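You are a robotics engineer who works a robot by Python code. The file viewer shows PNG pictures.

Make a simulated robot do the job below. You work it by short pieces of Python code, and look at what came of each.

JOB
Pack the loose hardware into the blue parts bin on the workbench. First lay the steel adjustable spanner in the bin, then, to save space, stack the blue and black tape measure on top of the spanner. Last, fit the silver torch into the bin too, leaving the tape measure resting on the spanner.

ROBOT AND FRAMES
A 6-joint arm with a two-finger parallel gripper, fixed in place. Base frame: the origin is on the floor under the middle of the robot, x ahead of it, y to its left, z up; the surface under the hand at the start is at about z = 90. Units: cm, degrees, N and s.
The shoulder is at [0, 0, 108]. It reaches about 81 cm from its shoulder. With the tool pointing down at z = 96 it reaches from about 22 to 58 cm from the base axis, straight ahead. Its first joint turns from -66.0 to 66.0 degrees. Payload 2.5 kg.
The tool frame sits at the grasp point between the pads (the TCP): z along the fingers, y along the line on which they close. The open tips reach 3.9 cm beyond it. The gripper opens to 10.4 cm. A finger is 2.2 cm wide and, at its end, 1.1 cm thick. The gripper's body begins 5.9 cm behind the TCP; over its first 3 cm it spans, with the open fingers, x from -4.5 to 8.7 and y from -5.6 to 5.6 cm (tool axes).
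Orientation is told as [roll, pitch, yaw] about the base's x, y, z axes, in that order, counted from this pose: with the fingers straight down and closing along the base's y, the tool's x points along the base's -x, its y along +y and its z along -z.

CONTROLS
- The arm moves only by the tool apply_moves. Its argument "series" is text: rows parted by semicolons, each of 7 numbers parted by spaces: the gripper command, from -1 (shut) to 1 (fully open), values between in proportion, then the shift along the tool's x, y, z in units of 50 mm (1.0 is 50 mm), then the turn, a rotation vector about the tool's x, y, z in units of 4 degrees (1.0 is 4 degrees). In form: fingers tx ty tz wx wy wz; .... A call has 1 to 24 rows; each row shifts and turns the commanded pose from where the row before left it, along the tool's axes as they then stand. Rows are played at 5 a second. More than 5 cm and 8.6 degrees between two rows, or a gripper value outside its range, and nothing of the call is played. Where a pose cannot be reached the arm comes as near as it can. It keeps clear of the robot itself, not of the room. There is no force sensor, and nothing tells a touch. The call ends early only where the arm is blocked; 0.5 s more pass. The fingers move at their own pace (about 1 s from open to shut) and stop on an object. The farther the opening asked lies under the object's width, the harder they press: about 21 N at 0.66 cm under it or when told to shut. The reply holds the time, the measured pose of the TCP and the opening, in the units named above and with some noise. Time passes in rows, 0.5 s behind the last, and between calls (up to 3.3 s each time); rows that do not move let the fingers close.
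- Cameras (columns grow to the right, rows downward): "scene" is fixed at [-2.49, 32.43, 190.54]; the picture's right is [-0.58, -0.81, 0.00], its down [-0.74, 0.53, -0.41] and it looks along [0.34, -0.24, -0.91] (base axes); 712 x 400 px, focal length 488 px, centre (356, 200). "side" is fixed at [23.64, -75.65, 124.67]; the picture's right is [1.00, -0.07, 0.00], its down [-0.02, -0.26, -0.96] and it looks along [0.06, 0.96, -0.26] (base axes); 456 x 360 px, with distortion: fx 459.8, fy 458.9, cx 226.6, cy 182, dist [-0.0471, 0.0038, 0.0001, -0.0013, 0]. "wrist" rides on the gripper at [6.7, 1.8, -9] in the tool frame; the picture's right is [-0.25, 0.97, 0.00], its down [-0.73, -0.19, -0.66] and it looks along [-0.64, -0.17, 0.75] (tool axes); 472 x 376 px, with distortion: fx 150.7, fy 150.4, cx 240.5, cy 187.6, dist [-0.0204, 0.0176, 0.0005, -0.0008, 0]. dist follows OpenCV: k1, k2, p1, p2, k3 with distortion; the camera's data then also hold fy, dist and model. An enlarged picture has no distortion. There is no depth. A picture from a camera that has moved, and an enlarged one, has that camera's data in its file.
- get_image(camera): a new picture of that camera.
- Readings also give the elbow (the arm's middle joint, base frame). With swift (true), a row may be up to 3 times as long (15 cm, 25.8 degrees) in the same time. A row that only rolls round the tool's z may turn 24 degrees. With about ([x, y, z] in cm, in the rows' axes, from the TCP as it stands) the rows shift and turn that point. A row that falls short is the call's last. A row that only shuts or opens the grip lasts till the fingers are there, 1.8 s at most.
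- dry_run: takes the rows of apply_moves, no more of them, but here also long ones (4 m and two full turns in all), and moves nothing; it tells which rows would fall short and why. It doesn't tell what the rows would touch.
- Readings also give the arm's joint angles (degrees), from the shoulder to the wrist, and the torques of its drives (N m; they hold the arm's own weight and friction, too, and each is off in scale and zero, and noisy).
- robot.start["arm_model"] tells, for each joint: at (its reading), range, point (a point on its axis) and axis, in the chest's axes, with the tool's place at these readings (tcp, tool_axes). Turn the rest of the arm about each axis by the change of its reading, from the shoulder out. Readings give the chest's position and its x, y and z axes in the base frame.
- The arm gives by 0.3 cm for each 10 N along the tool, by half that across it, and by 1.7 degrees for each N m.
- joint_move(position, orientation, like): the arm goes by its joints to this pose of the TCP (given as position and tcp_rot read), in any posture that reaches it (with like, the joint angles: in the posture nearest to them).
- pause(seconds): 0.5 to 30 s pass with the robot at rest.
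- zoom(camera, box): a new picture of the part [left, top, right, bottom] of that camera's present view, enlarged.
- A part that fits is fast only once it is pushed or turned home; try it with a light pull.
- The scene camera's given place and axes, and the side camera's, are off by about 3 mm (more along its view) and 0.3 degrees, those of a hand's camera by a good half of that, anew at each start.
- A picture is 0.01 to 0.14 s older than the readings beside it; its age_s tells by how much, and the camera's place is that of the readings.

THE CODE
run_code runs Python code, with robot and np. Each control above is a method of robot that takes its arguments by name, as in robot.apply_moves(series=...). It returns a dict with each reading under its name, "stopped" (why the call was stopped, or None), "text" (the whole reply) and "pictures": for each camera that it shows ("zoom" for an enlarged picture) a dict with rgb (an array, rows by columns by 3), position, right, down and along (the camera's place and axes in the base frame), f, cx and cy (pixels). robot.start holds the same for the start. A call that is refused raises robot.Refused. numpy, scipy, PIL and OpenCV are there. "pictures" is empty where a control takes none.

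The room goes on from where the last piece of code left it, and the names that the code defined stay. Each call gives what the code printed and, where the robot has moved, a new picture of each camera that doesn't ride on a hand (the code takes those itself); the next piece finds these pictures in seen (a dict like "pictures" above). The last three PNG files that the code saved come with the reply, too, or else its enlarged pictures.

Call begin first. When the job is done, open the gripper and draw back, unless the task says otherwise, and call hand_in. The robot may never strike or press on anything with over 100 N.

Request:
begin()

```text
The code runs in /workdir/runs/start0.
clock: 0.0
position: [36.57, 2.98, 117.5]
tcp_rot: [0.2, 0.0, -0.1]
grip_width: 10.37
joint angles: [-4.8, 12.0, 0.0, 86.8, -29.6, 97.4, -24.8]
joint torques: [-0.19, -7.51, -0.07, -4.94, -0.07, 0.02, -0.02]
elbow: [9.74, 0.96, 139.57]
chest position: [-0.03, 0.04, 107.89]
chest axes: [[1.0, 0.0, 0.0], [0.0, 1.0, 0.0], [0.0, 0.0, 1.0]]
at 0 s; pictures: scene, side
```

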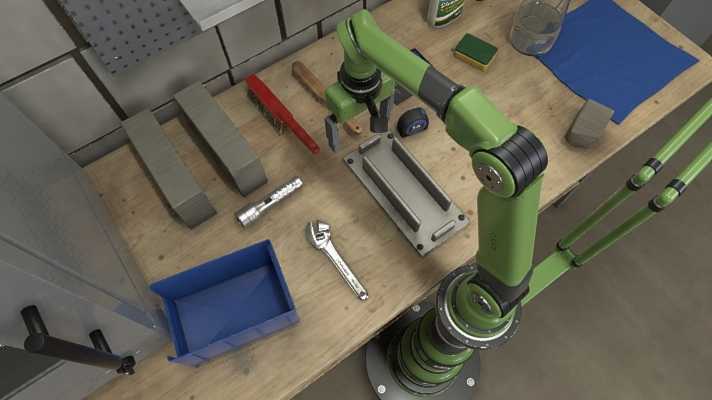

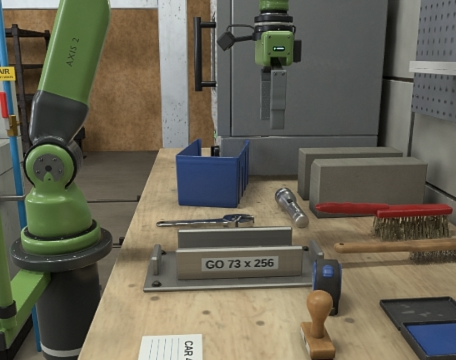

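```python
import numpy as np, cv2
from PIL import Image
print({k:v for k,v in robot.start.items() if k not in('pictures',)})
for k,p in robot.start['pictures'].items():
    print(k,{a:b for a,b in p.items() if a!='rgb'})
z1=robot.zoom(camera='scene',box=[130,160,400,380])
Image.fromarray(z1['pictures']['zoom']['rgb']).save('z1.png')
z2=robot.zoom(camera='scene',box=[340,60,480,180])
Image.fromarray(z2['pictures']['zoom']['rgb']).save('z2.png')
w=robot.get_image(camera='wrist')
print(w['pictures'].keys())
Image.fromarray(w['pictures']['wrist']['rgb']).resize((944,752)).save('w.png')
print({a:b for a,b in w['pictures']['wrist'].items() if a!='rgb'})
print({a:b for a,b in z1['pictures']['zoom'].items() if a!='rgb'},z1['pictures']['zoom']['rgb'].shape)
```

```text
{'stopped': None, 'text': 'clock: 0.0\nposition: [36.57, 2.98, 117.5]\ntcp_rot: [0.2, 0.0, -0.1]\ngrip_width: 10.37\njoint angles: [-4.8, 12.0, 0.0, 86.8, -29.6, 97.4, -24.8]\njoint torques: [-0.19, -7.51, -0.07, -4.94, -0.07, 0.02, -0.02]\nelbow: [9.74, 0.96, 139.57]\nchest position: [-0.03, 0.04, 107.89]\nchest axes: [[1.0, 0.0, 0.0], [0.0, 1.0, 0.0], [0.0, 0.0, 1.0]]', 'clock': 0.0, 'position': [36.57, 2.98, 117.5], 'tcp_rot': [0.2, 0.0, -0.1], 'grip_width': 10.37, 'joint angles': [-4.8, 12.0, 0.0, 86.8, -29.6, 97.4, -24.8], 'joint torques': [-0.19, -7.51, -0.07, -4.94, -0.07, 0.02, -0.02], 'elbow': [9.74, 0.96, 139.57], 'chest position': [-0.03, 0.04, 107.89], 'chest axes': [[1.0, 0.0, 0.0], [0.0, 1.0, 0.0], [0.0, 0.0, 1.0]], 'arm_model': {'at': [-4.82, 12.0, 0.0, 86.78, -29.65, 97.45, -24.84], 'range': [[-64.0, 64.0], [-84.0, 118.0], [0.0, 0.0], [2.0, 147.0], [-164.0, 164.0], [-164.0, 164.0], [-172.0, 172.0]], 'point': [[0.0, 0.0, -11.5], [0.0, 0.0, 0.0], [2.05, 0.17, 9.68], [9.5, 0.8, 31.71], [18.43, 1.55, 33.1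], [36.51, 3.08, 30.29], [36.51, 3.08, 23.89]], 'axis': [[0.0, 0.0, -1.0], [-0.084, 0.9965, 0.0], [0.0, 0.0, 0.0], [-0.084, 0.9965, 0.0], [0.9848, 0.0831, -0.1526], [0.3642, 0.7859, -0.4997], [0.0003, 0.0005, -1.0]], 'slides': [False, False, False, False, False, False, False], 'tcp': [36.51, 3.09, 9.44], 'tool_axes': [[-1.0, 0.0003, -0.0003], [0.0003, 1.0, 0.0005], [0.0003, 0.0005, -1.0]]}}
scene {'position': array([ -2.49,  32.43, 190.54]), 'right': array([-0.5838, -0.8119,  0.    ]), 'down': array([-0.7395,  0.5317, -0.4128]), 'along': array([ 0.3351, -0.241 , -0.9108]), 'f': 487.8, 'cx': 356.0, 'cy': 200.0, 'age_s': 0.098}
wrist {'position': array([ 29.92,   4.8 , 126.33]), 'right': array([0.2533, 0.9674, 0.0011]), 'down': array([ 0.7297, -0.1918,  0.6564]), 'along': array([ 0.6351, -0.1654, -0.7544]), 'f': 150.7, 'cx': 240.5, 'cy': 187.6, 'fy': 150.4, 'dist': array([-0.0204,  0.0176,  0.0005, -0.0008,  0.    ]), 'model': 'radial', 'age_s': 0.116}
side {'position': array([ 23.64, -75.65, 124.67]), 'right': array([ 0.9978, -0.0659,  0.    ]), 'down': array([-0.0174, -0.263 , -0.9646]), 'along': array([ 0.0636,  0.9625, -0.2636]), 'f': 459.8, 'cx': 226.6, 'cy': 182.0, 'fy': 458.9, 'dist': array([-0.0471,  0.0038,  0.0001, -0.0013,  0.    ]), 'model': 'radial', 'age_s': 0.107}
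dict_keys(['wrist'])
{'position': array([ 29.92,   4.8 , 126.33]), 'right': array([0.2533, 0.9674, 0.0011]), 'down': array([ 0.7297, -0.1918,  0.6564]), 'along': array([ 0.6351, -0.1654, -0.7544]), 'f': 150.7, 'cx': 240.5, 'cy': 187.6, 'fy': 150.4, 'dist': array([-0.0204,  0.0176,  0.0005, -0.0008,  0.    ]), 'model': 'radial', 'age_s': 0.116}
{'position': array([ -2.49,  32.43, 190.54]), 'right': array([-0.5838, -0.8119,  0.    ]), 'down': array([-0.7395,  0.5317, -0.4128]), 'along': array([ 0.3351, -0.241 , -0.9108]), 'f': 887.0, 'cx': 521.5, 'cy': 72.7, 'age_s': 0.098} (400, 712, 3)
at 0 s; pictures: z1.png, z2.png, w.png
```

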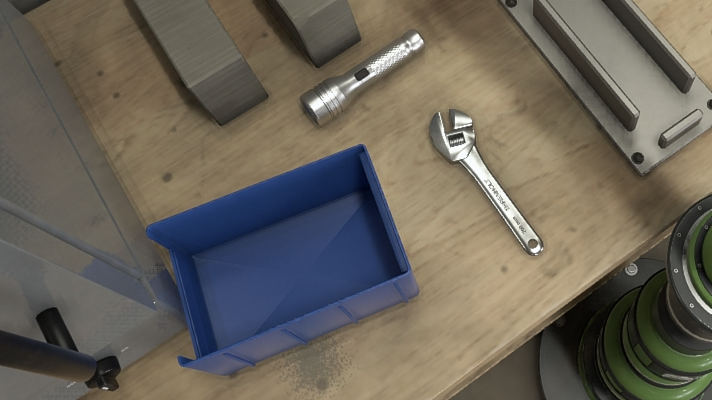

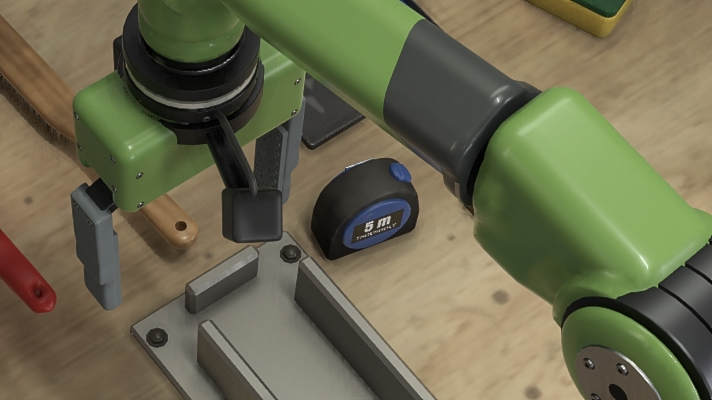

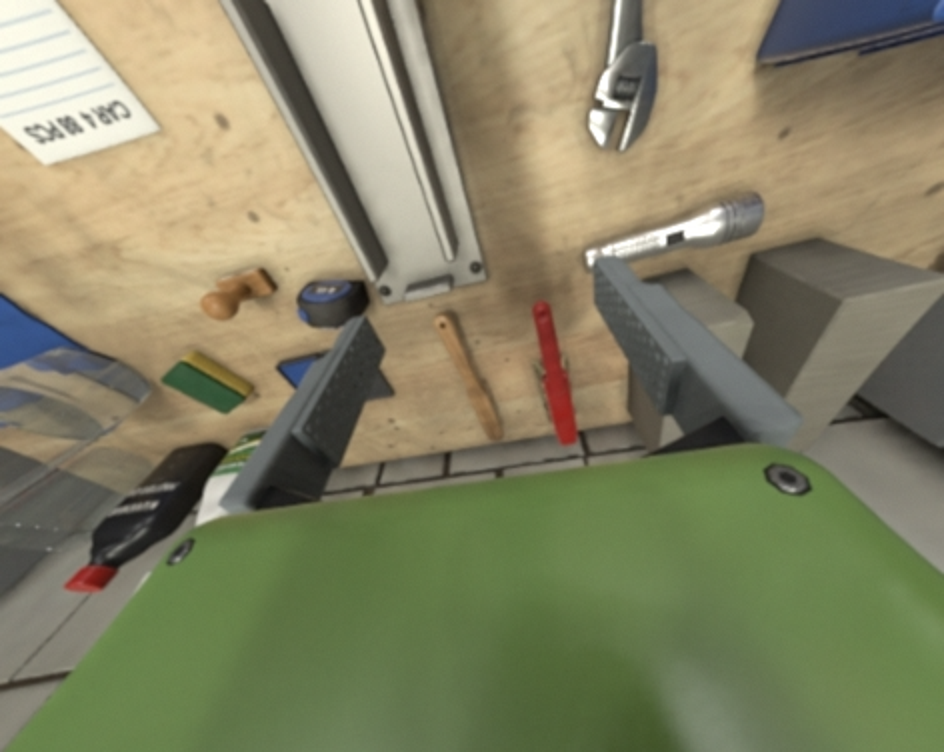

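```python
from scipy.spatial.transform import Rotation as Rot
def ray(p,u,v):
    if 'dist' in p and p.get('dist') is not None:
        K=np.array([[p['f'],0,p['cx']],[0,p.get('fy',p['f']),p['cy']],[0,0,1]])
        x,y=cv2.undistortPoints(np.array([[[u,v]]],float),K,np.array(p['dist'],float))[0,0]
    else:
        x=(u-p['cx'])/p['f'];y=(v-p['cy'])/p['f']
    d=np.array(p['along'])+x*np.array(p['right'])+y*np.array(p['down'])
    return np.array(p['position'],float),d/np.linalg.norm(d)
def bp(p,u,v,z):
    o,d=ray(p,u,v); return o+d*(z-o[2])/d[2]
def proj(p,X):
    X=np.atleast_2d(np.array(X,float))-p['position']
    c=np.stack([X@p['right'],X@p['down'],X@p['along']],1)
    if 'dist' in p and p.get('dist') is not None:
        K=np.array([[p['f'],0,p['cx']],[0,p.get('fy',p['f']),p['cy']],[0,0,1]])
        return cv2.projectPoints(c,np.zeros(3),np.zeros(3),K,np.array(p['dist'],float))[0][:,0]
    return np.stack([p['cx']+p['f']*c[:,0]/c[:,2],p['cy']+p['f']*c[:,1]/c[:,2]],1)
def tri(*obs):
    A=np.zeros((3,3));b=np.zeros(3);rs=[]
    for p,u,v in obs:
        o,d=ray(p,u,v);M=np.eye(3)-np.outer(d,d);A+=M;b+=M@o;rs.append((o,M))
    X=np.linalg.solve(A,b)
    return X,[round(float(np.linalg.norm(M@(X-o))),2) for o,M in rs]
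np.set_printoptions(precision=2,suppress=True)
def zm(cam,box,name):
    p=robot.zoom(camera=cam,box=box)['pictures']['zoom']
    Image.fromarray(p['rgb']).save(name); return p
Z1=z1['pictures']['zoom'];Z2=z2['pictures']['zoom']
S1=zm('side',[150,130,330,250],'s1.png')
S2=zm('side',[270,235,390,345],'s2.png')
B1=zm('scene',[140,230,310,375],'b1.png')
for n,(u,v) in dict(sp_head=(452,133),sp_end=(536,248),t_head=(318,106),t_end=(415,41)).items(): print(n,bp(Z1,u,v,91))
print(S1['rgb'].shape,S2['rgb'].shape)
```

```text
sp_head [32.56 17.46 91.  ]
sp_end [15.51 17.47 91.  ]
t_head [44.93 28.69 91.  ]
t_end [45.46 14.38 91.  ]
(360, 456, 3) (360, 456, 3)
at 0 s; pictures: s1.png, s2.png, b1.png
```

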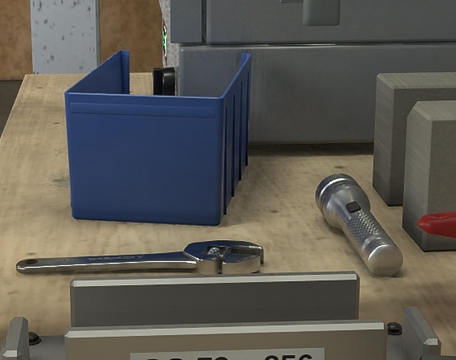

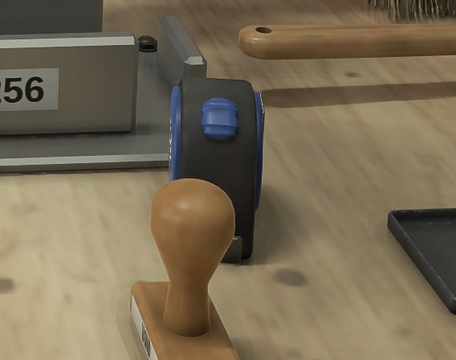

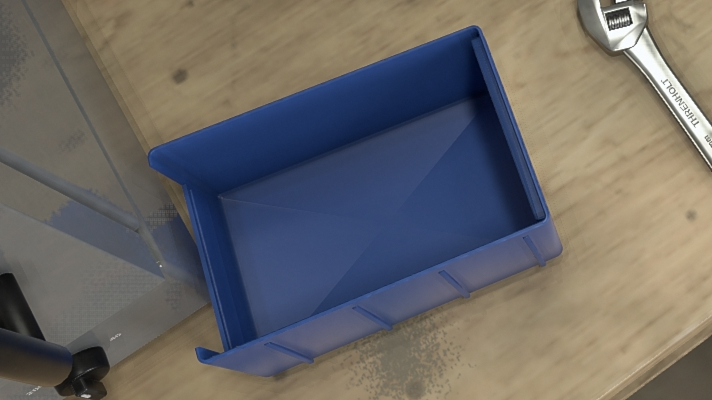

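```python
print('bin near +x',tri((B1,479,28),(S1,222,98)))
print('bin near -x',tri((B1,549,217),(S1,66,94)))
print('bin far +x',tri((B1,150,155),(S1,249,53)))
print('bin far -x',tri((B1,197,351),(S1,126,51)))
print('bin bottom near -x',tri((B1,562,252),(S1,73,218)))
print('bin bottom near +x',bp(S1,220,225,90))
for uv in [(219,195),(480,96),(250,340),(530,225)]: print('floor',bp(B1,*uv,90.3))
print('spanner hole',tri((Z1,534,244),(S1,28,262)))
print('torch end',tri((Z1,416,40),(S1,385,261)))
print('torch head',tri((Z1,313,108),(S1,337,196)))
print('torch button',tri((Z1,362,74),(S1,353,207)))
print('tape button',tri((Z2,401,172),(S2,219,117)))
for uv in [(330,261),(414,230),(313,232)]: print('tape base',bp(Z2,*uv,90))
print(bp(S2,250,260,90))
```

```text
bin near +x (array([ 32.94,  27.43, 102.15]), [0.1, 0.1])
bin near -x (array([ 18.87,  30.57, 102.12]), [0.1, 0.1])
bin far +x (array([ 37.99,  49.95, 102.27]), [0.05, 0.05])
bin far -x (array([ 24.68,  53.1 , 102.16]), [0.13, 0.13])
bin bottom near -x (array([19.14, 30.94, 89.87]), [0.07, 0.07])
bin bottom near +x [32.93 27.47 90.  ]
floor [37.63 49.48 90.3 ]
floor [32.79 29.61 90.3 ]
floor [26.94 52.47 90.3 ]
floor [22.17 31.8  90.3 ]
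spanner hole (array([15.93, 17.29, 90.53]), [0.16, 0.16])
torch end (array([45.53, 14.19, 90.99]), [0.02, 0.02])
torch head (array([44.41, 29.36, 92.09]), [0.11, 0.11])
torch button (array([44.41, 22.36, 93.15]), [0.0, 0.0])
tape button (array([ 41.52, -18.51,  95.86]), [0.03, 0.03])
tape base [ 41.23 -12.67  90.  ]
tape base [ 39.74 -19.24  90.  ]
tape base [ 43.89 -13.18  90.  ]
[ 42.73 -20.37  90.  ]
at 0 s; pictures: none, as the robot has not moved
```

```python
P1=zm('scene',[280,210,400,305],'p1.png')
P2=zm('side',[180,190,256,250],'p2.png')
P3=zm('scene',[215,168,334,235],'p3.png')
print(P1['f'],P2['f'],P3['f'])
```

```text
2054.0 2748.7 2912.4
at 0 s; pictures: p1.png, p2.png, p3.png
```

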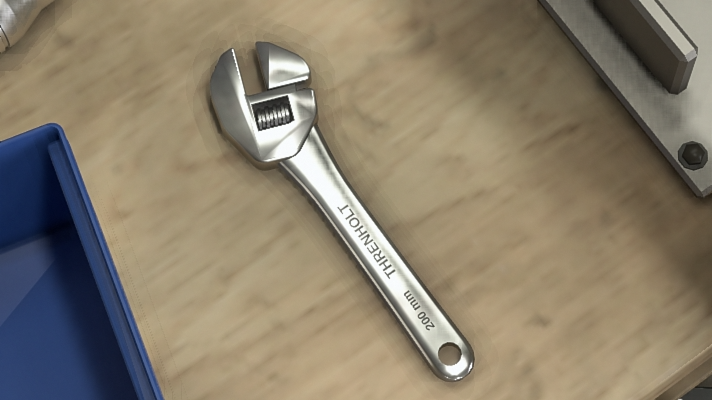

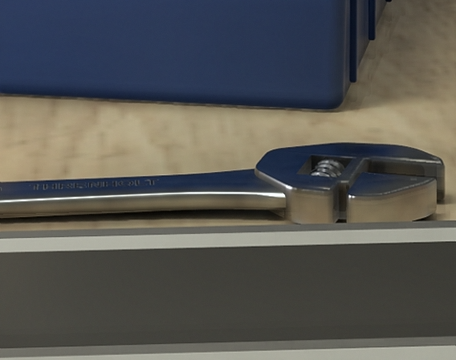

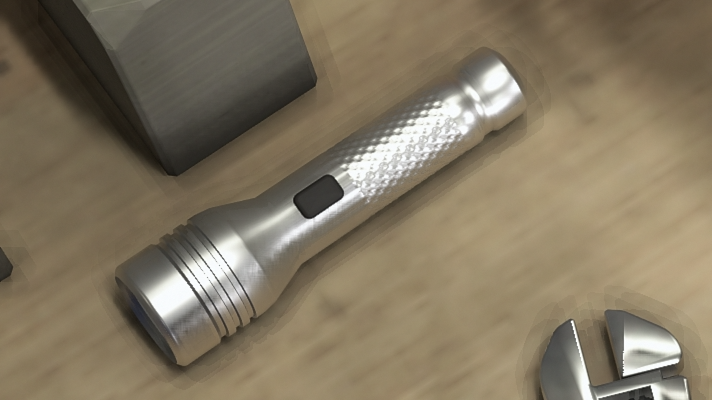

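```python
G1=zm('side',[190,5,350,135],'g1.png')
G2=zm('scene',[295,60,425,160],'g2.png')
G3=zm('scene',[0,220,250,400],'g3.png')
```

```text
at 0 s; pictures: g1.png, g2.png, g3.png
```

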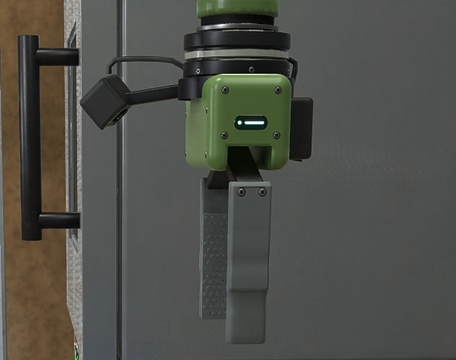

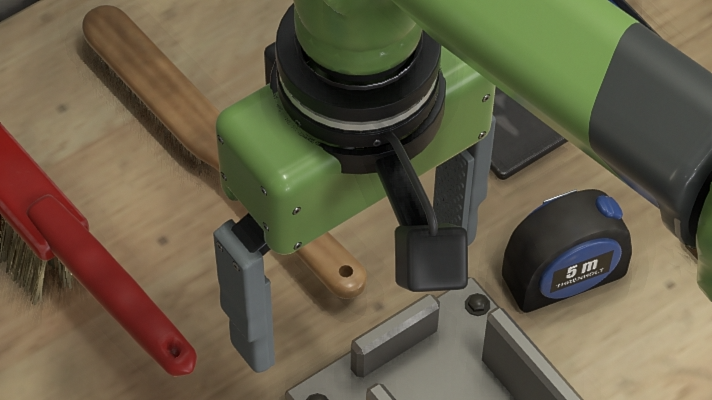

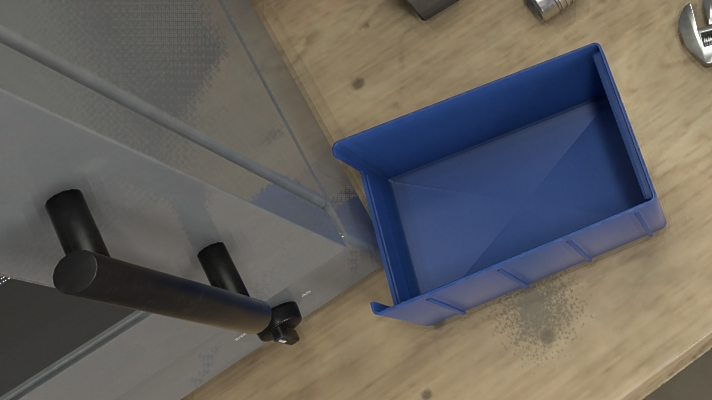

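```python
print('cabinet base',bp(G3,258,5,90),bp(G3,378,266,90),bp(G3,190,398,90))
print('handle top',tri((G3,75,272),(G1,28,37)))
print('spanner jaw tip',tri((P1,233,49),(P2,441,160)))
print('moving jaw tip',tri((P1,259,42),(P2,435,178)))
print('worm window',tri((P1,251,103),(P2,359,157)), tri((P1,259,131),(P2,311,156)))
head=[(233,49),(219,60),(210,85),(214,110),(228,140),(257,160),(278,160),(298,150),(316,115),(314,90),(309,70),(295,53),(259,42),(267,88),(246,95)]
print(np.array([bp(P1,u,v,91.3) for u,v in head])[:,:2].tolist().__repr__()[:0])
for u,v in head: print(bp(P1,u,v,91.3)[:2],end=' ')
print()
for pr in [((281,166),(316,129)),((318,210),(345,183)),((350,255),(379,228)),((390,312),(420,283)),((432,365),(468,345))]:
    a=bp(P1,*pr[0],90.6);b=bp(P1,*pr[1],90.6);print(a[:2],b[:2],(a+b)[:2]/2,np.linalg.norm(a-b))
print('end',bp(P1,463,378,90.6))
print('torch')
for pr,z in [(((116,270),(181,365)),92.0),(((185,224),(252,320)),92),(((270,190),(312,256)),91.7),(((400,102),(442,166)),91.5),(((482,47),(526,108)),91.4)]:
    a=bp(P3,*pr[0],z);b=bp(P3,*pr[1],z);print(a[:2],b[:2],(a+b)[:2]/2,np.linalg.norm(a-b))
# gripper check
P=np.array([36.57,2.98,117.5])
for s in(1,-1):
  for dx in(1.1,-1.1):
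    X=P+[dx,s*6.3,-3.9];print(X,proj(G1,X),proj(G2,X))
```

```text
cabinet base [61.16 52.17 90.  ] [31.3  53.99 90.  ] [30.77 72.13 90.  ]
handle top (array([ 24.49,  56.59, 135.19]), [0.11, 0.11])
spanner jaw tip (array([35.59, 17.25, 91.35]), [0.03, 0.03])
moving jaw tip (array([35.21, 15.9 , 91.15]), [0.03, 0.03])
worm window (array([32.66, 18.13, 91.2 ]), [0.08, 0.08]) (array([31.06, 18.64, 91.14]), [0.03, 0.03])

[35.58 17.25] [35.49 18.18] [34.6  19.31] [33.34 19.9 ] [31.56 20.21] [29.81 19.61] [29.18 18.74] [29.03 17.62] [30.06 15.8 ] [31.24 15.11] [32.31 14.7 ] [33.51 14.75] [35.12 15.93] [32.75 17.02] [33.06 18.11] 
[29.05 18.7 ] [29.66 16.12] [29.35 17.41] 2.6533862421749035
[26.02 18.49] [26.4  16.57] [26.21 17.53] 1.9617083301566218
[23.15 18.52] [23.45 16.53] [23.3  17.53] 2.0111415182196697
[19.61 18.57] [19.93 16.51] [19.77 17.54] 2.091272284118477
[16.25 18.43] [16.02 16.41] [16.13 17.42] 2.0319287704227875
end [14.84 17.58 90.6 ]
torch
[46.75 29.86] [42.12 29.82] [44.44 29.84] 4.622397842739189
[46.87 26.87] [42.13 26.83] [44.5  26.85] 4.732794131008639
[46.37 23.58] [43.16 23.7 ] [44.77 23.64] 3.204162740774489
[46.74 17.67] [43.55 17.81] [45.14 17.74] 3.188511046037371
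[46.94 13.86] [43.79 13.92] [45.36 13.89] 3.156454920376529
[ 37.67   9.28 113.6 ] [[230.77 313.68]] [[238.18 335.64]]
[ 35.47   9.28 113.6 ] [[198.84 313.96]] [[265.69 369.69]]
[ 37.67  -3.32 113.6 ] [[265.18 341.38]] [[458.16 201.17]]
[ 35.47  -3.32 113.6 ] [[228.04 341.75]] [[486.53 233.  ]]
at 0 s; pictures: none, as the robot has not moved
```

```python
E1=zm('scene',[225,232,335,332],'e1.png')
E2=zm('scene',[130,272,250,372],'e2.png')
E3=zm('side',[168,132,260,212],'e3.png')
```

```text
at 0 s; pictures: e1.png, e2.png, e3.png
```

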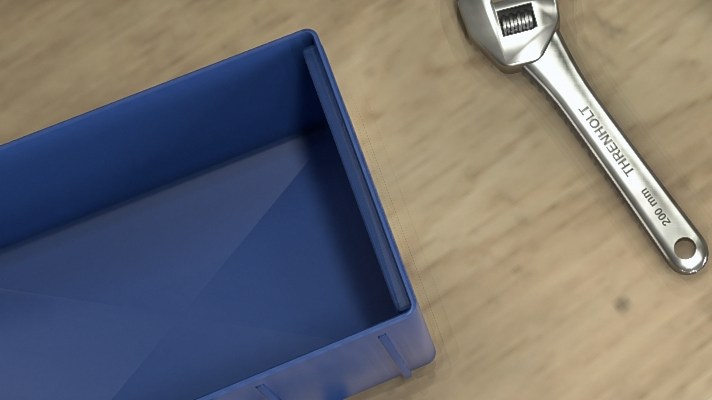

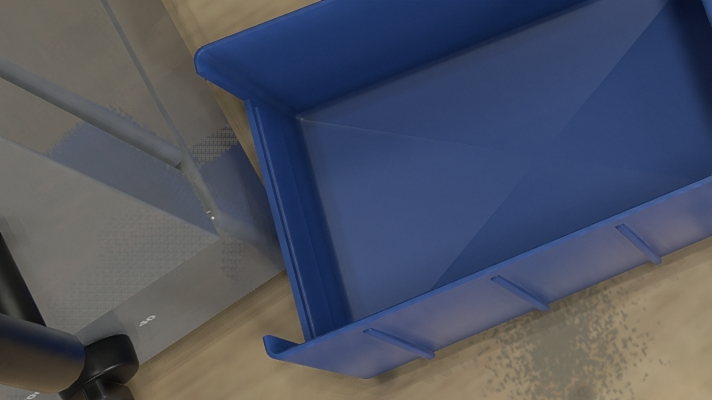

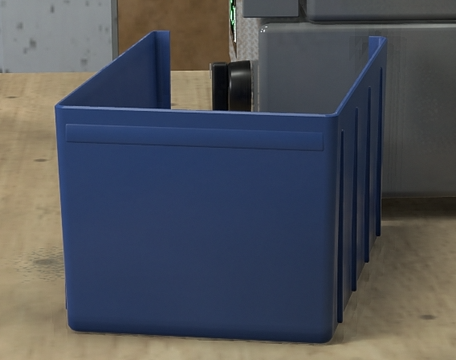

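```python
c1=tri((E1,314,30),(E3,337,115));c2=tri((E1,417,312),(E3,56,105));c3=tri((E2,193,54),(E3,387,38));c4=tri((E2,267,353),(E3,155,31))
print(c1,c2,c3,c4,sep='\n')
C=(c1[0]+c2[0]+c3[0]+c4[0])/4
A=(c3[0]+c4[0]-c1[0]-c2[0]);A[2]=0;A/=np.linalg.norm(A);Bv=np.array([A[1],-A[0],0])
print(C,A,np.degrees(np.arctan2(A[1],A[0])))
def tob(X): d=np.array(X)-C; return np.array([d@A,d@Bv,X[2]])
def frb(a,b,z): X=C+a*A+b*Bv; X[2]=z; return X
for c in(c1,c2,c3,c4):print(tob(c[0]))
print('side rim outer/inner',[tob(bp(E1,u,v,102.15)) for u,v in[(150,89),(150,93),(300,361),(300,366)]])
print('near rim',[tob(bp(E1,u,v,102.15)) for u,v in[(367,170),(363,170)]])
print('ledge',[tob(bp(E1,u,v,101.3)) for u,v in[(304,50),(397,310)]])
print('floor',[tob(bp(E1,u,v,90.3)) for u,v in[(327,125),(100,212),(180,315)]],[tob(bp(E2,u,v,90.3)) for u,v in[(298,118),(350,318),(540,160)]])
print('lip',[tob(bp(E2,u,v,96)) for u,v in[(246,100),(305,340),(256,100),(314,336)]])
```

```text
(array([ 33.05,  27.38, 102.2 ]), [0.1, 0.1])
(array([ 18.7 ,  30.67, 102.27]), [0.01, 0.01])
(array([ 38.29,  50.09, 102.11]), [0.04, 0.04])
(array([ 24.14,  53.25, 102.23]), [0.16, 0.16])
[ 28.54  40.35 102.2 ] [0.23 0.97 0.  ] 76.74038010750112
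[-11.59   7.36 102.2 ]
[-11.68  -7.36 102.27]
[ 11.72   7.25 102.11]
[ 11.55  -7.25 102.23]
side rim outer/inner [array([ -3.51,   7.43, 102.15]), array([ -3.45,   7.24, 102.15]), array([ -6.11,  -7.39, 102.15]), array([ -6.04,  -7.6 , 102.15])]
near rim [array([-11.72,  -0.23, 102.15]), array([-11.55,  -0.16, 102.15])]
ledge [array([-10.81,   6.83, 101.3 ]), array([-10.83,  -6.69, 101.3 ])]
floor [array([-10.14,   6.69,  90.3 ]), array([ 2.32,  6.74, 90.3 ]), array([ 0.  , -0.02, 90.3 ])] [array([10.98,  6.57, 90.3 ]), array([11.  , -4.16, 90.3 ]), array([ 0.08, -0.26, 90.3 ])]
lip [array([11.65,  6.42, 96.  ]), array([11.71, -5.7 , 96.  ]), array([11.2 ,  6.23, 96.  ]), array([11.28, -5.68, 96.  ])]
at 0 s; pictures: none, as the robot has not moved
```

```python
R0=np.diag([-1.,1.,-1.])
def RR(yaw=0,roll=0,pitch=0): return Rot.from_euler('xyz',[roll,pitch,yaw],degrees=True).as_matrix()@R0
def meas(r): 
    ro=r['tcp_rot']; return np.array(r['position']),RR(ro[2],ro[0],ro[1])
st={'p':np.array([36.53,3.05,117.42]),'R':RR(0),'g':1.0}
def mkrows(p0,Ra,p1,Rb,g,v=2.5,w=6.0,smooth=True):
    p1=np.array(p1,float)
    rv=Rot.from_matrix(Ra.T@Rb).as_rotvec();ang=np.degrees(np.linalg.norm(rv));d=np.linalg.norm(p1-p0)
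    n=max(1,int(np.ceil(max(d/v,ang/w))))
    wts=np.ones(n)
    if smooth and n>=2: wts=np.r_[0.4,np.ones(n),0.4] if n<23 else wts
    s=np.r_[0,np.cumsum(wts)/wts.sum()];rows=[]
    for i in range(len(wts)):
        Ri=Ra@Rot.from_rotvec(rv*s[i]).as_matrix();ds=s[i+1]-s[i]
        t=Ri.T@((p1-p0)*ds)/5;ww=np.degrees(rv*ds)/4
        rows.append([g,*t,*ww])
    return rows
def fmt(rows): return '; '.join(' '.join('%.5f'%x for x in r) for r in rows)
def rep(r):
    p,R=meas(r)
    print('t',r['clock'],'pos',r['position'],'rot',r['tcp_rot'],'w',r['grip_width'],'err',p-st['p'],'J',r['joint angles'],'T',r['joint torques'],'STOP' if r['stopped'] else '',r['stopped'] or '')
def go(p=None,R=None,g=None,v=2.5,w=6.0):
    p=st['p'] if p is None else np.array(p,float);R=st['R'] if R is None else R;g=st['g'] if g is None else g
    rows=mkrows(st['p'],st['R'],p,R,g,v,w)
    for i in range(0,len(rows),24):
        r=robot.apply_moves(series=fmt(rows[i:i+24]))
        if r['stopped']:
            st['p'],st['R']=meas(r);st['g']=g;rep(r);print(r['text']);raise RuntimeError('stopped')
    st.update(p=p.copy(),R=R,g=g);st['r']=r;rep(r);return r
def gw(width): return width/10.4*2-1
def dry(p,R,p0=None,Ra=None):
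    p0=st['p'] if p0 is None else p0;Ra=st['R'] if Ra is None else Ra
    r=robot.dry_run(series=fmt(mkrows(p0,Ra,p,R,st['g'],v=6,w=12,smooth=False)));print(r['text'])
dry(frb(-2,-1.2,94.5),RR(-103.3))
dry([26.9,17.5,94.2],RR(0))
r=go([26.9,17.5,108],RR(0),g=gw(4.5))
print(r['pictures'].keys())
```

```text
every row is in reach
every row is in reach
t 2.5 pos [26.9, 17.51, 107.93] rot [0.2, 0.0, -0.1] w 4.46 err [ 0.    0.01 -0.07] J [-33.2, 8.4, 0.0, 112.3, -19.3, 69.7, 14.0] T [-0.51, -5.93, -0.3, -5.01, 0.0, -0.06, 0.01]  
dict_keys([])
at 3 s; pictures: scene, side
```

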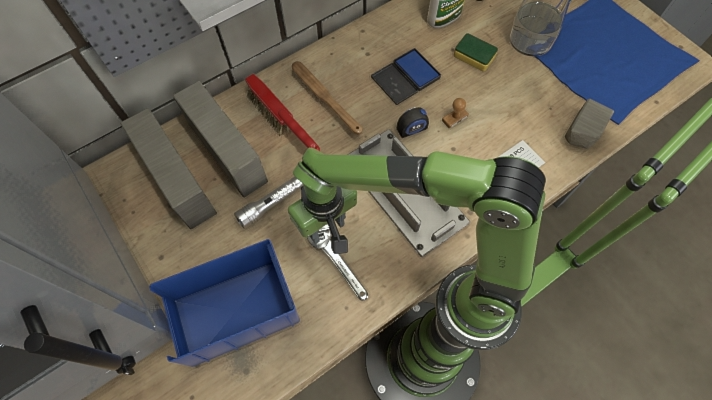

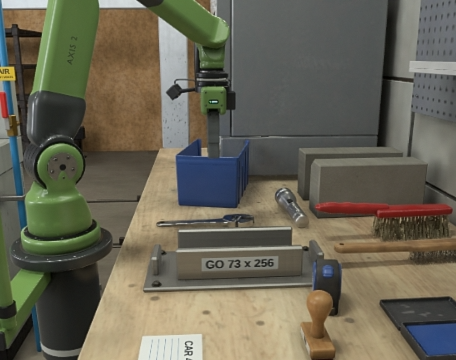

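```python
r=go([26.9,17.5,96.5])
def wr(name,scale=2):
    p=robot.get_image(camera='wrist')['pictures']['wrist']
    Image.fromarray(p['rgb']).resize((472*scale,376*scale),Image.BICUBIC).save(name);return p
def tips(r=None,wid=None):
    p,R=meas(r or st['r']);wid=(r or st['r'])['grip_width']
    return np.array([p+R@np.array([dx,s*(wid/2+t),3.9]) for s in(1,-1) for t in (0,1.1) for dx in(1.1,-1.1)])
def mark(p,X,name,scale=1,col=(255,0,0)):
    im=p['rgb'].copy()
    if scale!=1: im=cv2.resize(im,None,fx=scale,fy=scale,interpolation=cv2.INTER_CUBIC)
    for u,v in proj(p,X): cv2.circle(im,(int(round((u+.5)*scale-.5)),int(round((v+.5)*scale-.5))),2,col,-1)
    Image.fromarray(im).save(name)
Wa=robot.zoom(camera='wrist',box=[140,20,340,200])['pictures']['zoom']
Sa=robot.zoom(camera='side',box=[180,175,256,235])['pictures']['zoom']
Ca=robot.zoom(camera='scene',box=[275,205,395,305])['pictures']['zoom']
ax=np.array([[x,17.5,90.9] for x in (20,22,24,26,28,30)])
mark(Wa,np.r_[tips(),ax],'a.png',2);mark(Sa,tips(),'b.png',2);mark(Ca,tips(),'c.png')
```

```text
t 4.3 pos [26.99, 17.51, 96.62] rot [0.2, 0.0, -0.1] w 4.46 err [0.09 0.01 0.12] J [-33.1, 20.8, 0.0, 124.0, -10.6, 40.9, 22.6] T [-0.1, -7.27, -0.11, -3.26, 0.05, -0.11, 0.02]
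at 4 s; pictures: scene, side, a.png, b.png, c.png
```

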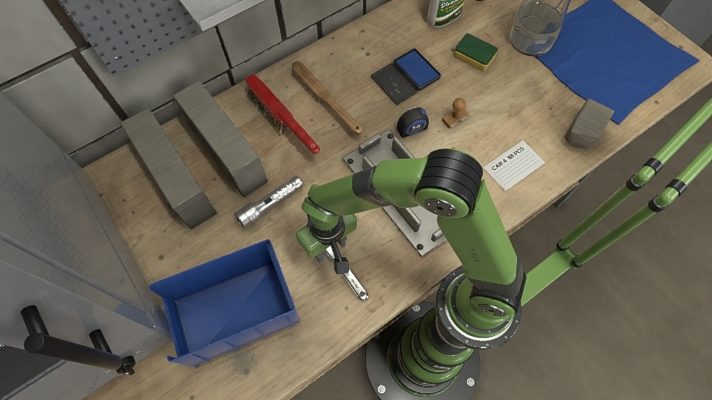

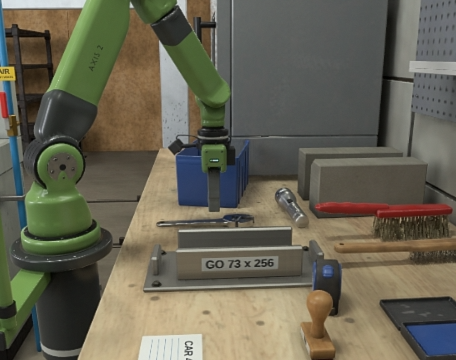

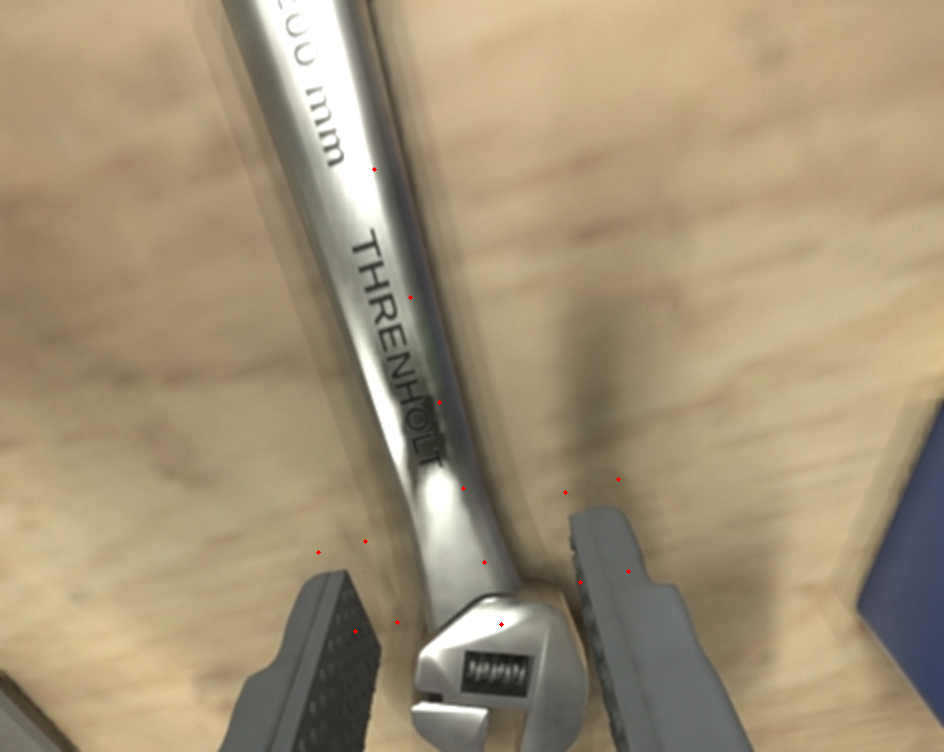

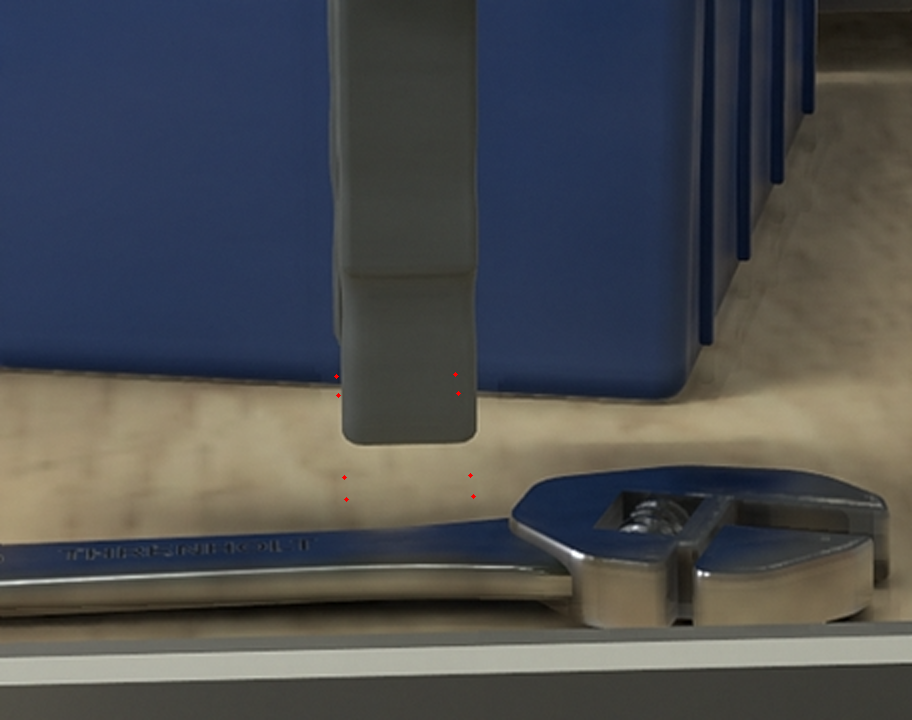

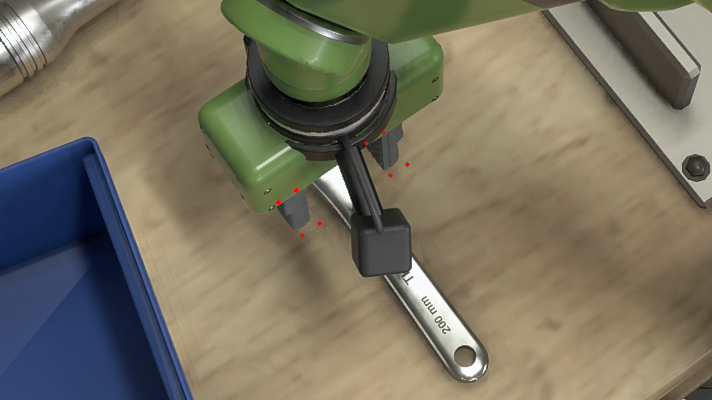

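```python
ims=[];ps=[]
r=go([26.9,17.5,99.0])
for wd in (10.4,7.0,4.5,2.2):
    r=go(g=gw(wd)); r=robot.pause(seconds=1.0); st['r']=r; rep(r)
    p=robot.zoom(camera='side',box=[165,125,279,215])['pictures']['zoom'];ps.append((p,r))
    mark(p,tips(r),'t.png');ims.append(np.array(Image.open('t.png')))
Image.fromarray(np.vstack([np.hstack(ims[:2]),np.hstack(ims[2:])])).save('t.png')
```

```text
t 4.9 pos [26.83, 17.39, 99.17] rot [0.2, -0.1, -0.1] w 4.46 err [-0.07 -0.11  0.17] J [-33.1, 17.2, 0.0, 122.2, -12.3, 47.1, 20.8] T [-0.07, -6.59, -0.02, -4.25, -0.11, 0.1, -0.05]  
t 5.9 pos [26.83, 17.38, 99.17] rot [0.2, 0.0, -0.1] w 10.42 err [-0.07 -0.12  0.17] J [-33.1, 17.2, 0.0, 122.2, -12.3, 47.2, 20.8] T [-0.33, -7.01, -0.13, -4.03, -0.06, -0.01, -0.02]  
t 6.9 pos [26.83, 17.38, 99.17] rot [0.2, 0.0, -0.1] w 10.42 err [-0.07 -0.12  0.17] J [-33.1, 17.2, 0.0, 122.2, -12.3, 47.2, 20.8] T [-0.21, -7.08, -0.03, -3.76, -0.04, 0.02, -0.01]  
t 7.7 pos [26.83, 17.38, 99.17] rot [0.2, 0.0, -0.1] w 7.01 err [-0.07 -0.12  0.17] J [-33.1, 17.2, 0.0, 122.2, -12.3, 47.2, 20.8] T [-0.3, -7.24, -0.17, -3.86, -0.07, -0.01, -0.01]  
t 8.7 pos [26.83, 17.38, 99.17] rot [0.2, 0.0, -0.1] w 7.01 err [-0.07 -0.12  0.17] J [-33.1, 17.2, 0.0, 122.2, -12.3, 47.2, 20.8] T [-0.31, -6.93, -0.26, -3.89, -0.07, -0.04, -0.02]  
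t 9.5 pos [26.83, 17.38, 99.17] rot [0.2, 0.0, -0.1] w 4.48 err [-0.07 -0.12  0.17] J [-33.1, 17.2, 0.0, 122.2, -12.3, 47.2, 20.8] T [-0.19, -7.1, 0.04, -3.97, -0.05, -0.01, 0.01]  
t 10.5 pos [26.83, 17.38, 99.17] rot [0.2, 0.0, -0.1] w 4.48 err [-0.07 -0.12  0.17] J [-33.1, 17.2, 0.0, 122.2, -12.3, 47.2, 20.8] T [-0.31, -7.14, -0.03, -3.89, -0.04, -0.01, 0.0]  
t 11.3 pos [26.83, 17.38, 99.17] rot [0.2, 0.0, -0.1] w 2.21 err [-0.07 -0.12  0.17] J [-33.1, 17.2, 0.0, 122.2, -12.3, 47.2, 20.8] T [-0.16, -7.06, -0.25, -3.82, -0.05, -0.01, -0.03]  
t 12.3 pos [26.83, 17.38, 99.17] rot [0.2, 0.0, -0.1] w 2.21 err [-0.07 -0.12  0.17] J [-33.1, 17.2, 0.0, 122.2, -12.3, 47.2, 20.8] T [-0.42, -7.02, -0.2, -3.75, -0.08, 0.0, 0.01]
at 12 s; pictures: scene, side, t.png
```

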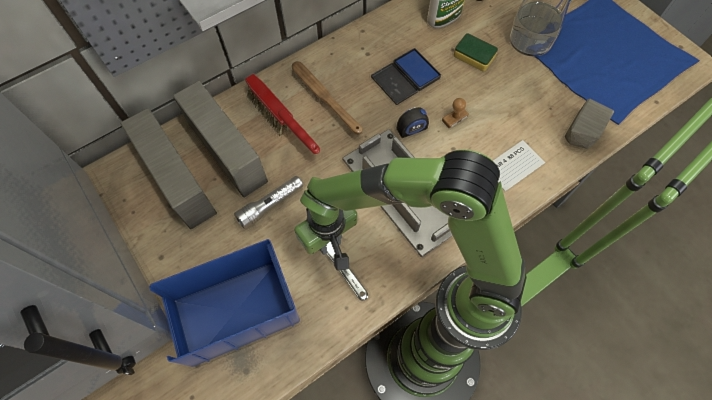

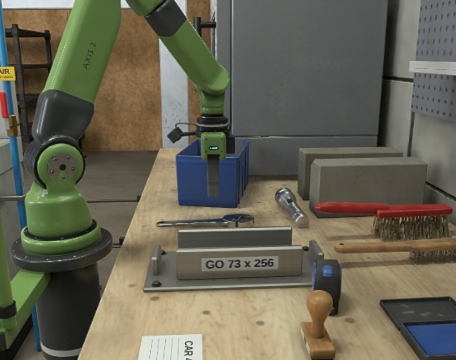

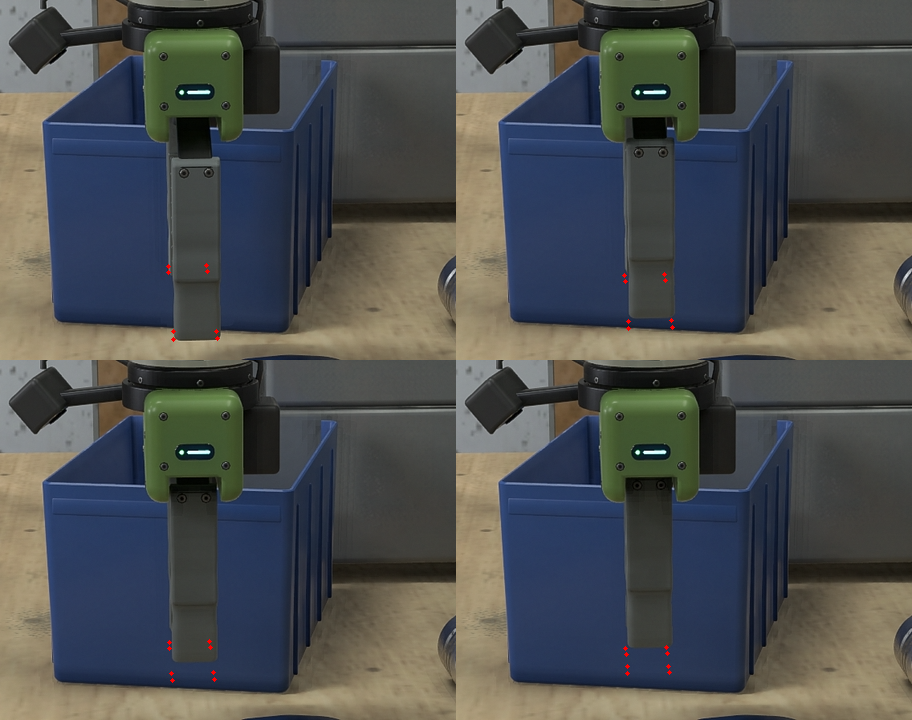

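```python
def tipz(w): return 3.9-0.165*(10.4-w)
def tips(r=None):
    r=r or st['r'];p,R=meas(r);wid=r['grip_width']
    return np.array([p+R@np.array([dx,s*(wid/2+t),tipz(wid)]) for s in(1,-1) for t in (0,1.1) for dx in(1.1,-1.1)])
r=go([26.9,17.5,95.0],g=gw(4.0));r=robot.pause(seconds=0.6);st['r']=r;rep(r)
Wa=robot.zoom(camera='wrist',box=[140,20,340,200])['pictures']['zoom']
Sa=robot.zoom(camera='side',box=[180,175,256,235])['pictures']['zoom']
Ca=robot.zoom(camera='scene',box=[275,205,395,305])['pictures']['zoom']
mark(Wa,np.r_[tips(),ax],'a.png',2);mark(Sa,tips(),'b.png',2);mark(Ca,np.r_[tips(),ax],'c.png',2)
print({k:v for k,v in Wa.items() if k!='rgb'})
```

```text
t 13.5 pos [27.03, 17.58, 95.17] rot [0.2, 0.0, -0.1] w 4.02 err [0.13 0.08 0.17] J [-33.0, 23.1, 0.0, 124.6, -9.6, 37.5, 23.4] T [-0.4, -7.51, -0.19, -3.19, 0.0, -0.09, 0.02]  
t 14.1 pos [27.02, 17.58, 95.16] rot [0.2, 0.0, -0.1] w 4.02 err [0.12 0.08 0.16] J [-33.0, 23.1, 0.0, 124.6, -9.6, 37.4, 23.4] T [-0.37, -7.32, -0.14, -3.45, -0.06, 0.01, -0.01]  
{'position': array([ 20.47,  19.21, 103.99]), 'right': array([0.25, 0.97, 0.  ]), 'down': array([ 0.73, -0.19,  0.66]), 'along': array([ 0.64, -0.17, -0.75]), 'f': 314.5, 'cx': 236.6, 'cy': 350.2, 'age_s': 0.124}
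at 14 s; pictures: scene, side, a.png, b.png, c.png
```

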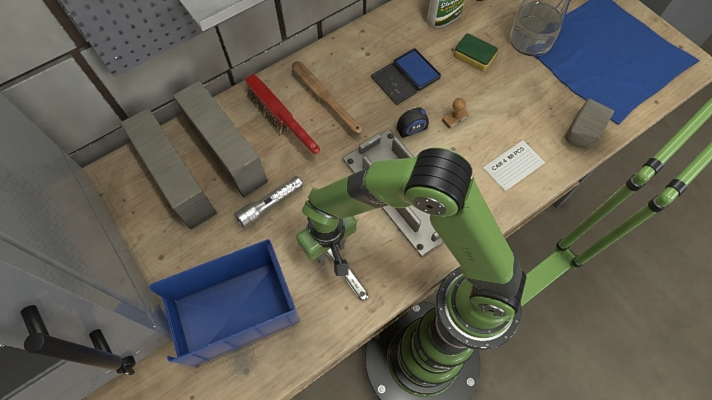

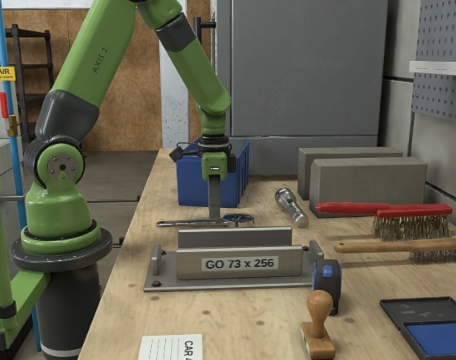

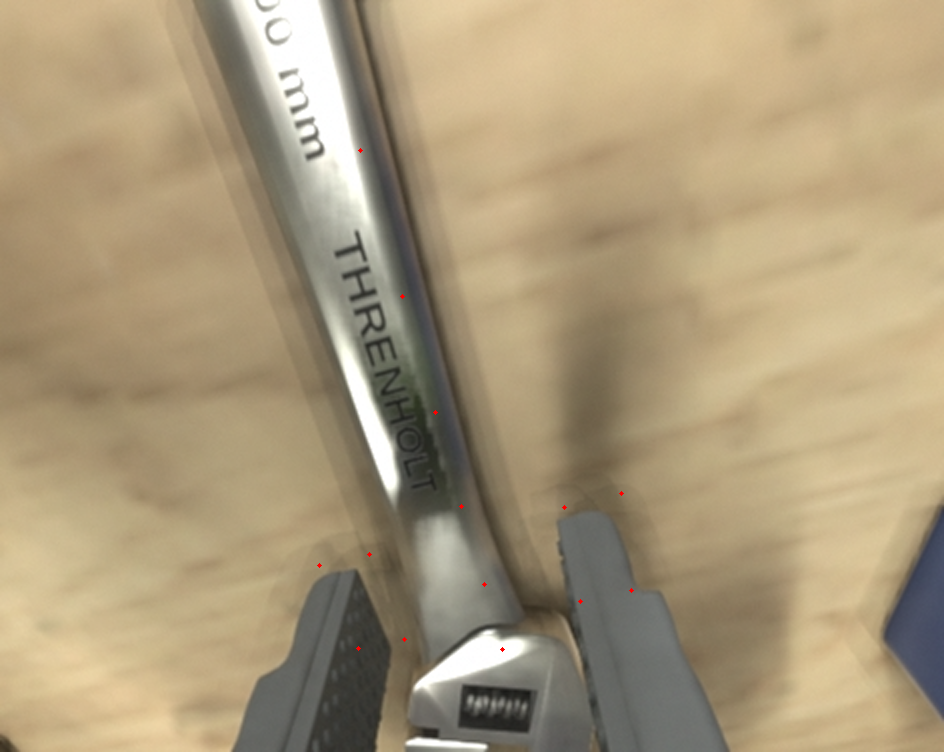

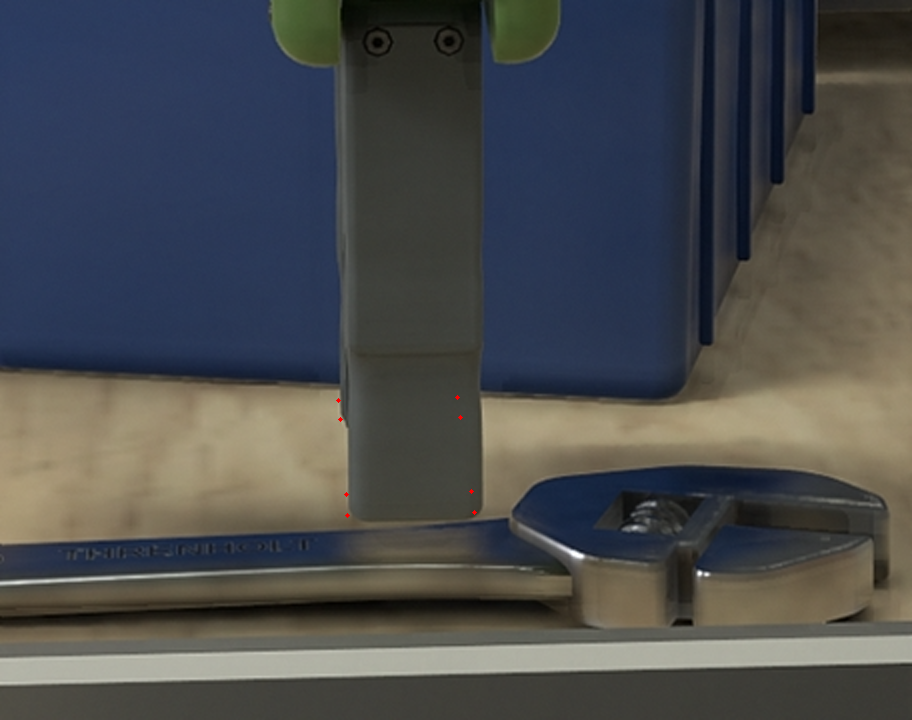

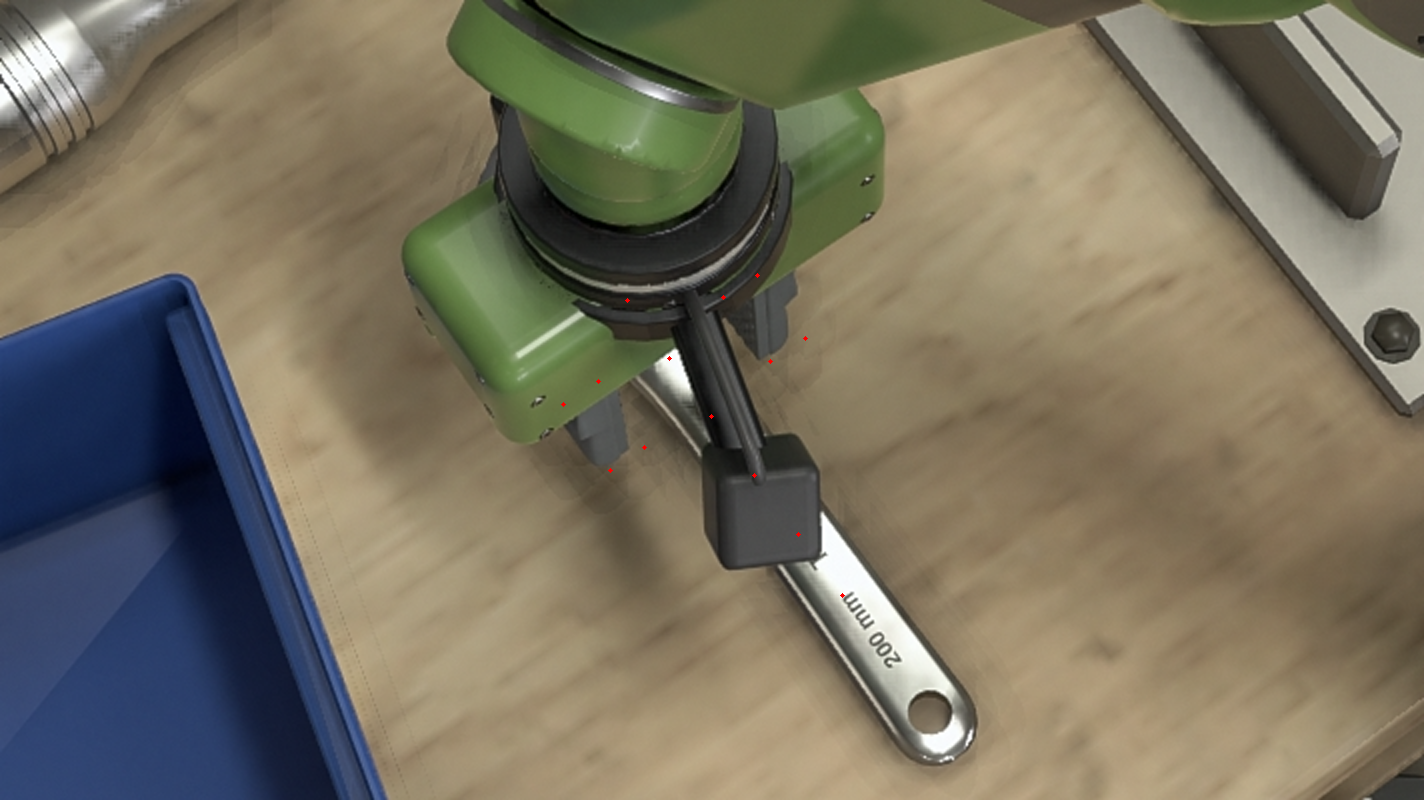

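```python
im=cv2.resize(Wa['rgb'],None,fx=2,fy=2,interpolation=cv2.INTER_CUBIC).astype(int)
for v in (20,100,200,300,400,500,580):
    row=im[v]; notwood=(row[:,0]-row[:,2])<22
    idx=np.where(notwood[150:550])[0]+150
    # longest run
    runs=np.split(idx,np.where(np.diff(idx)>12)[0]+1);rn=max(runs,key=len)
    a=bp(Wa,rn[0]/2,v/2,90.5);b=bp(Wa,rn[-1]/2,v/2,90.5);print(v,rn[0],rn[-1],a[:2],b[:2],(a+b)[:2]/2)
p,R=meas(st['r'])
for uv in[(357,571),(559,519)]: print('tip',bp(Wa,uv[0]/2,uv[1]/2,p[2]-tipz(4.02)))
print(tips()[[0,4]])
# heights from side camera
def bpy(p,u,v,y):
    o,d=ray(p,u,v); return o+d*(y-o[1])/d[1]
print('tip bottom',bpy(Sa,415/2,520/2,17.58-2.01-1.0))
print('handle top/bot',bpy(Sa,415/2,566/2,16.25),bpy(Sa,415/2,599/2,16.25))
print('head top/bot',bpy(Sa,730/2,574/2,14.45),bpy(Sa,730/2,626/2,14.45))
```

```text
20 214 346 [18.1  15.91] [18.59 17.78] [18.35 16.84]
100 243 368 [18.98 15.91] [19.47 17.79] [19.23 16.85]
200 279 399 [20.24 15.9 ] [20.74 17.85] [20.49 16.88]
300 315 431 [21.72 15.9 ] [22.25 17.95] [21.98 16.93]
400 349 457 [23.48 15.85] [24.02 17.95] [23.75 16.9 ]
500 387 470 [25.64 15.89] [26.11 17.67] [25.87 16.78]
580 421 510 [27.76 16.  ] [28.31 18.1 ] [28.04 17.05]
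tip [26.24 15.2  92.31]
tip [26.17 19.48 92.31]
[[25.92 19.6  92.32]
 [25.92 15.58 92.31]]
tip bottom [27.1  14.57 92.14]
handle top/bot [27.16 16.25 90.67] [27.16 16.25 90.05]
head top/bot [32.6  14.45 91.05] [32.61 14.45 90.08]
at 14 s; pictures: none, as the robot has not moved
```

```python
r=go([26.95,17.08,93.8],g=gw(3.2),v=1.0)
r=go([26.95,17.08,92.75],v=0.5)
Wa=robot.zoom(camera='wrist',box=[140,20,340,200])['pictures']['zoom']
Sa=robot.zoom(camera='side',box=[180,175,256,235])['pictures']['zoom']
mark(Wa,tips(),'a.png',2);mark(Sa,tips(),'b.png',2);print(tips()[:,2])
```

```text
t 15.2 pos [26.98, 17.25, 93.86] rot [0.2, 0.0, -0.1] w 3.19 err [0.03 0.17 0.06] J [-32.3, 24.7, 0.0, 125.7, -8.8, 34.4, 23.6] T [-0.08, -7.92, -0.2, -2.93, -0.09, -0.01, -0.04]  
t 16.6 pos [27.01, 17.11, 92.74] rot [0.2, 0.0, -0.1] w 3.19 err [ 0.06  0.03 -0.01] J [-32.4, 26.3, 0.0, 126.4, -8.0, 31.6, 24.3] T [-0.8, -7.31, -0.28, -3.34, -0.05, -0.02, 0.04]  
[90.04 90.04 90.04 90.04 90.02 90.02 90.02 90.02]
at 17 s; pictures: scene, side, a.png, b.png
```

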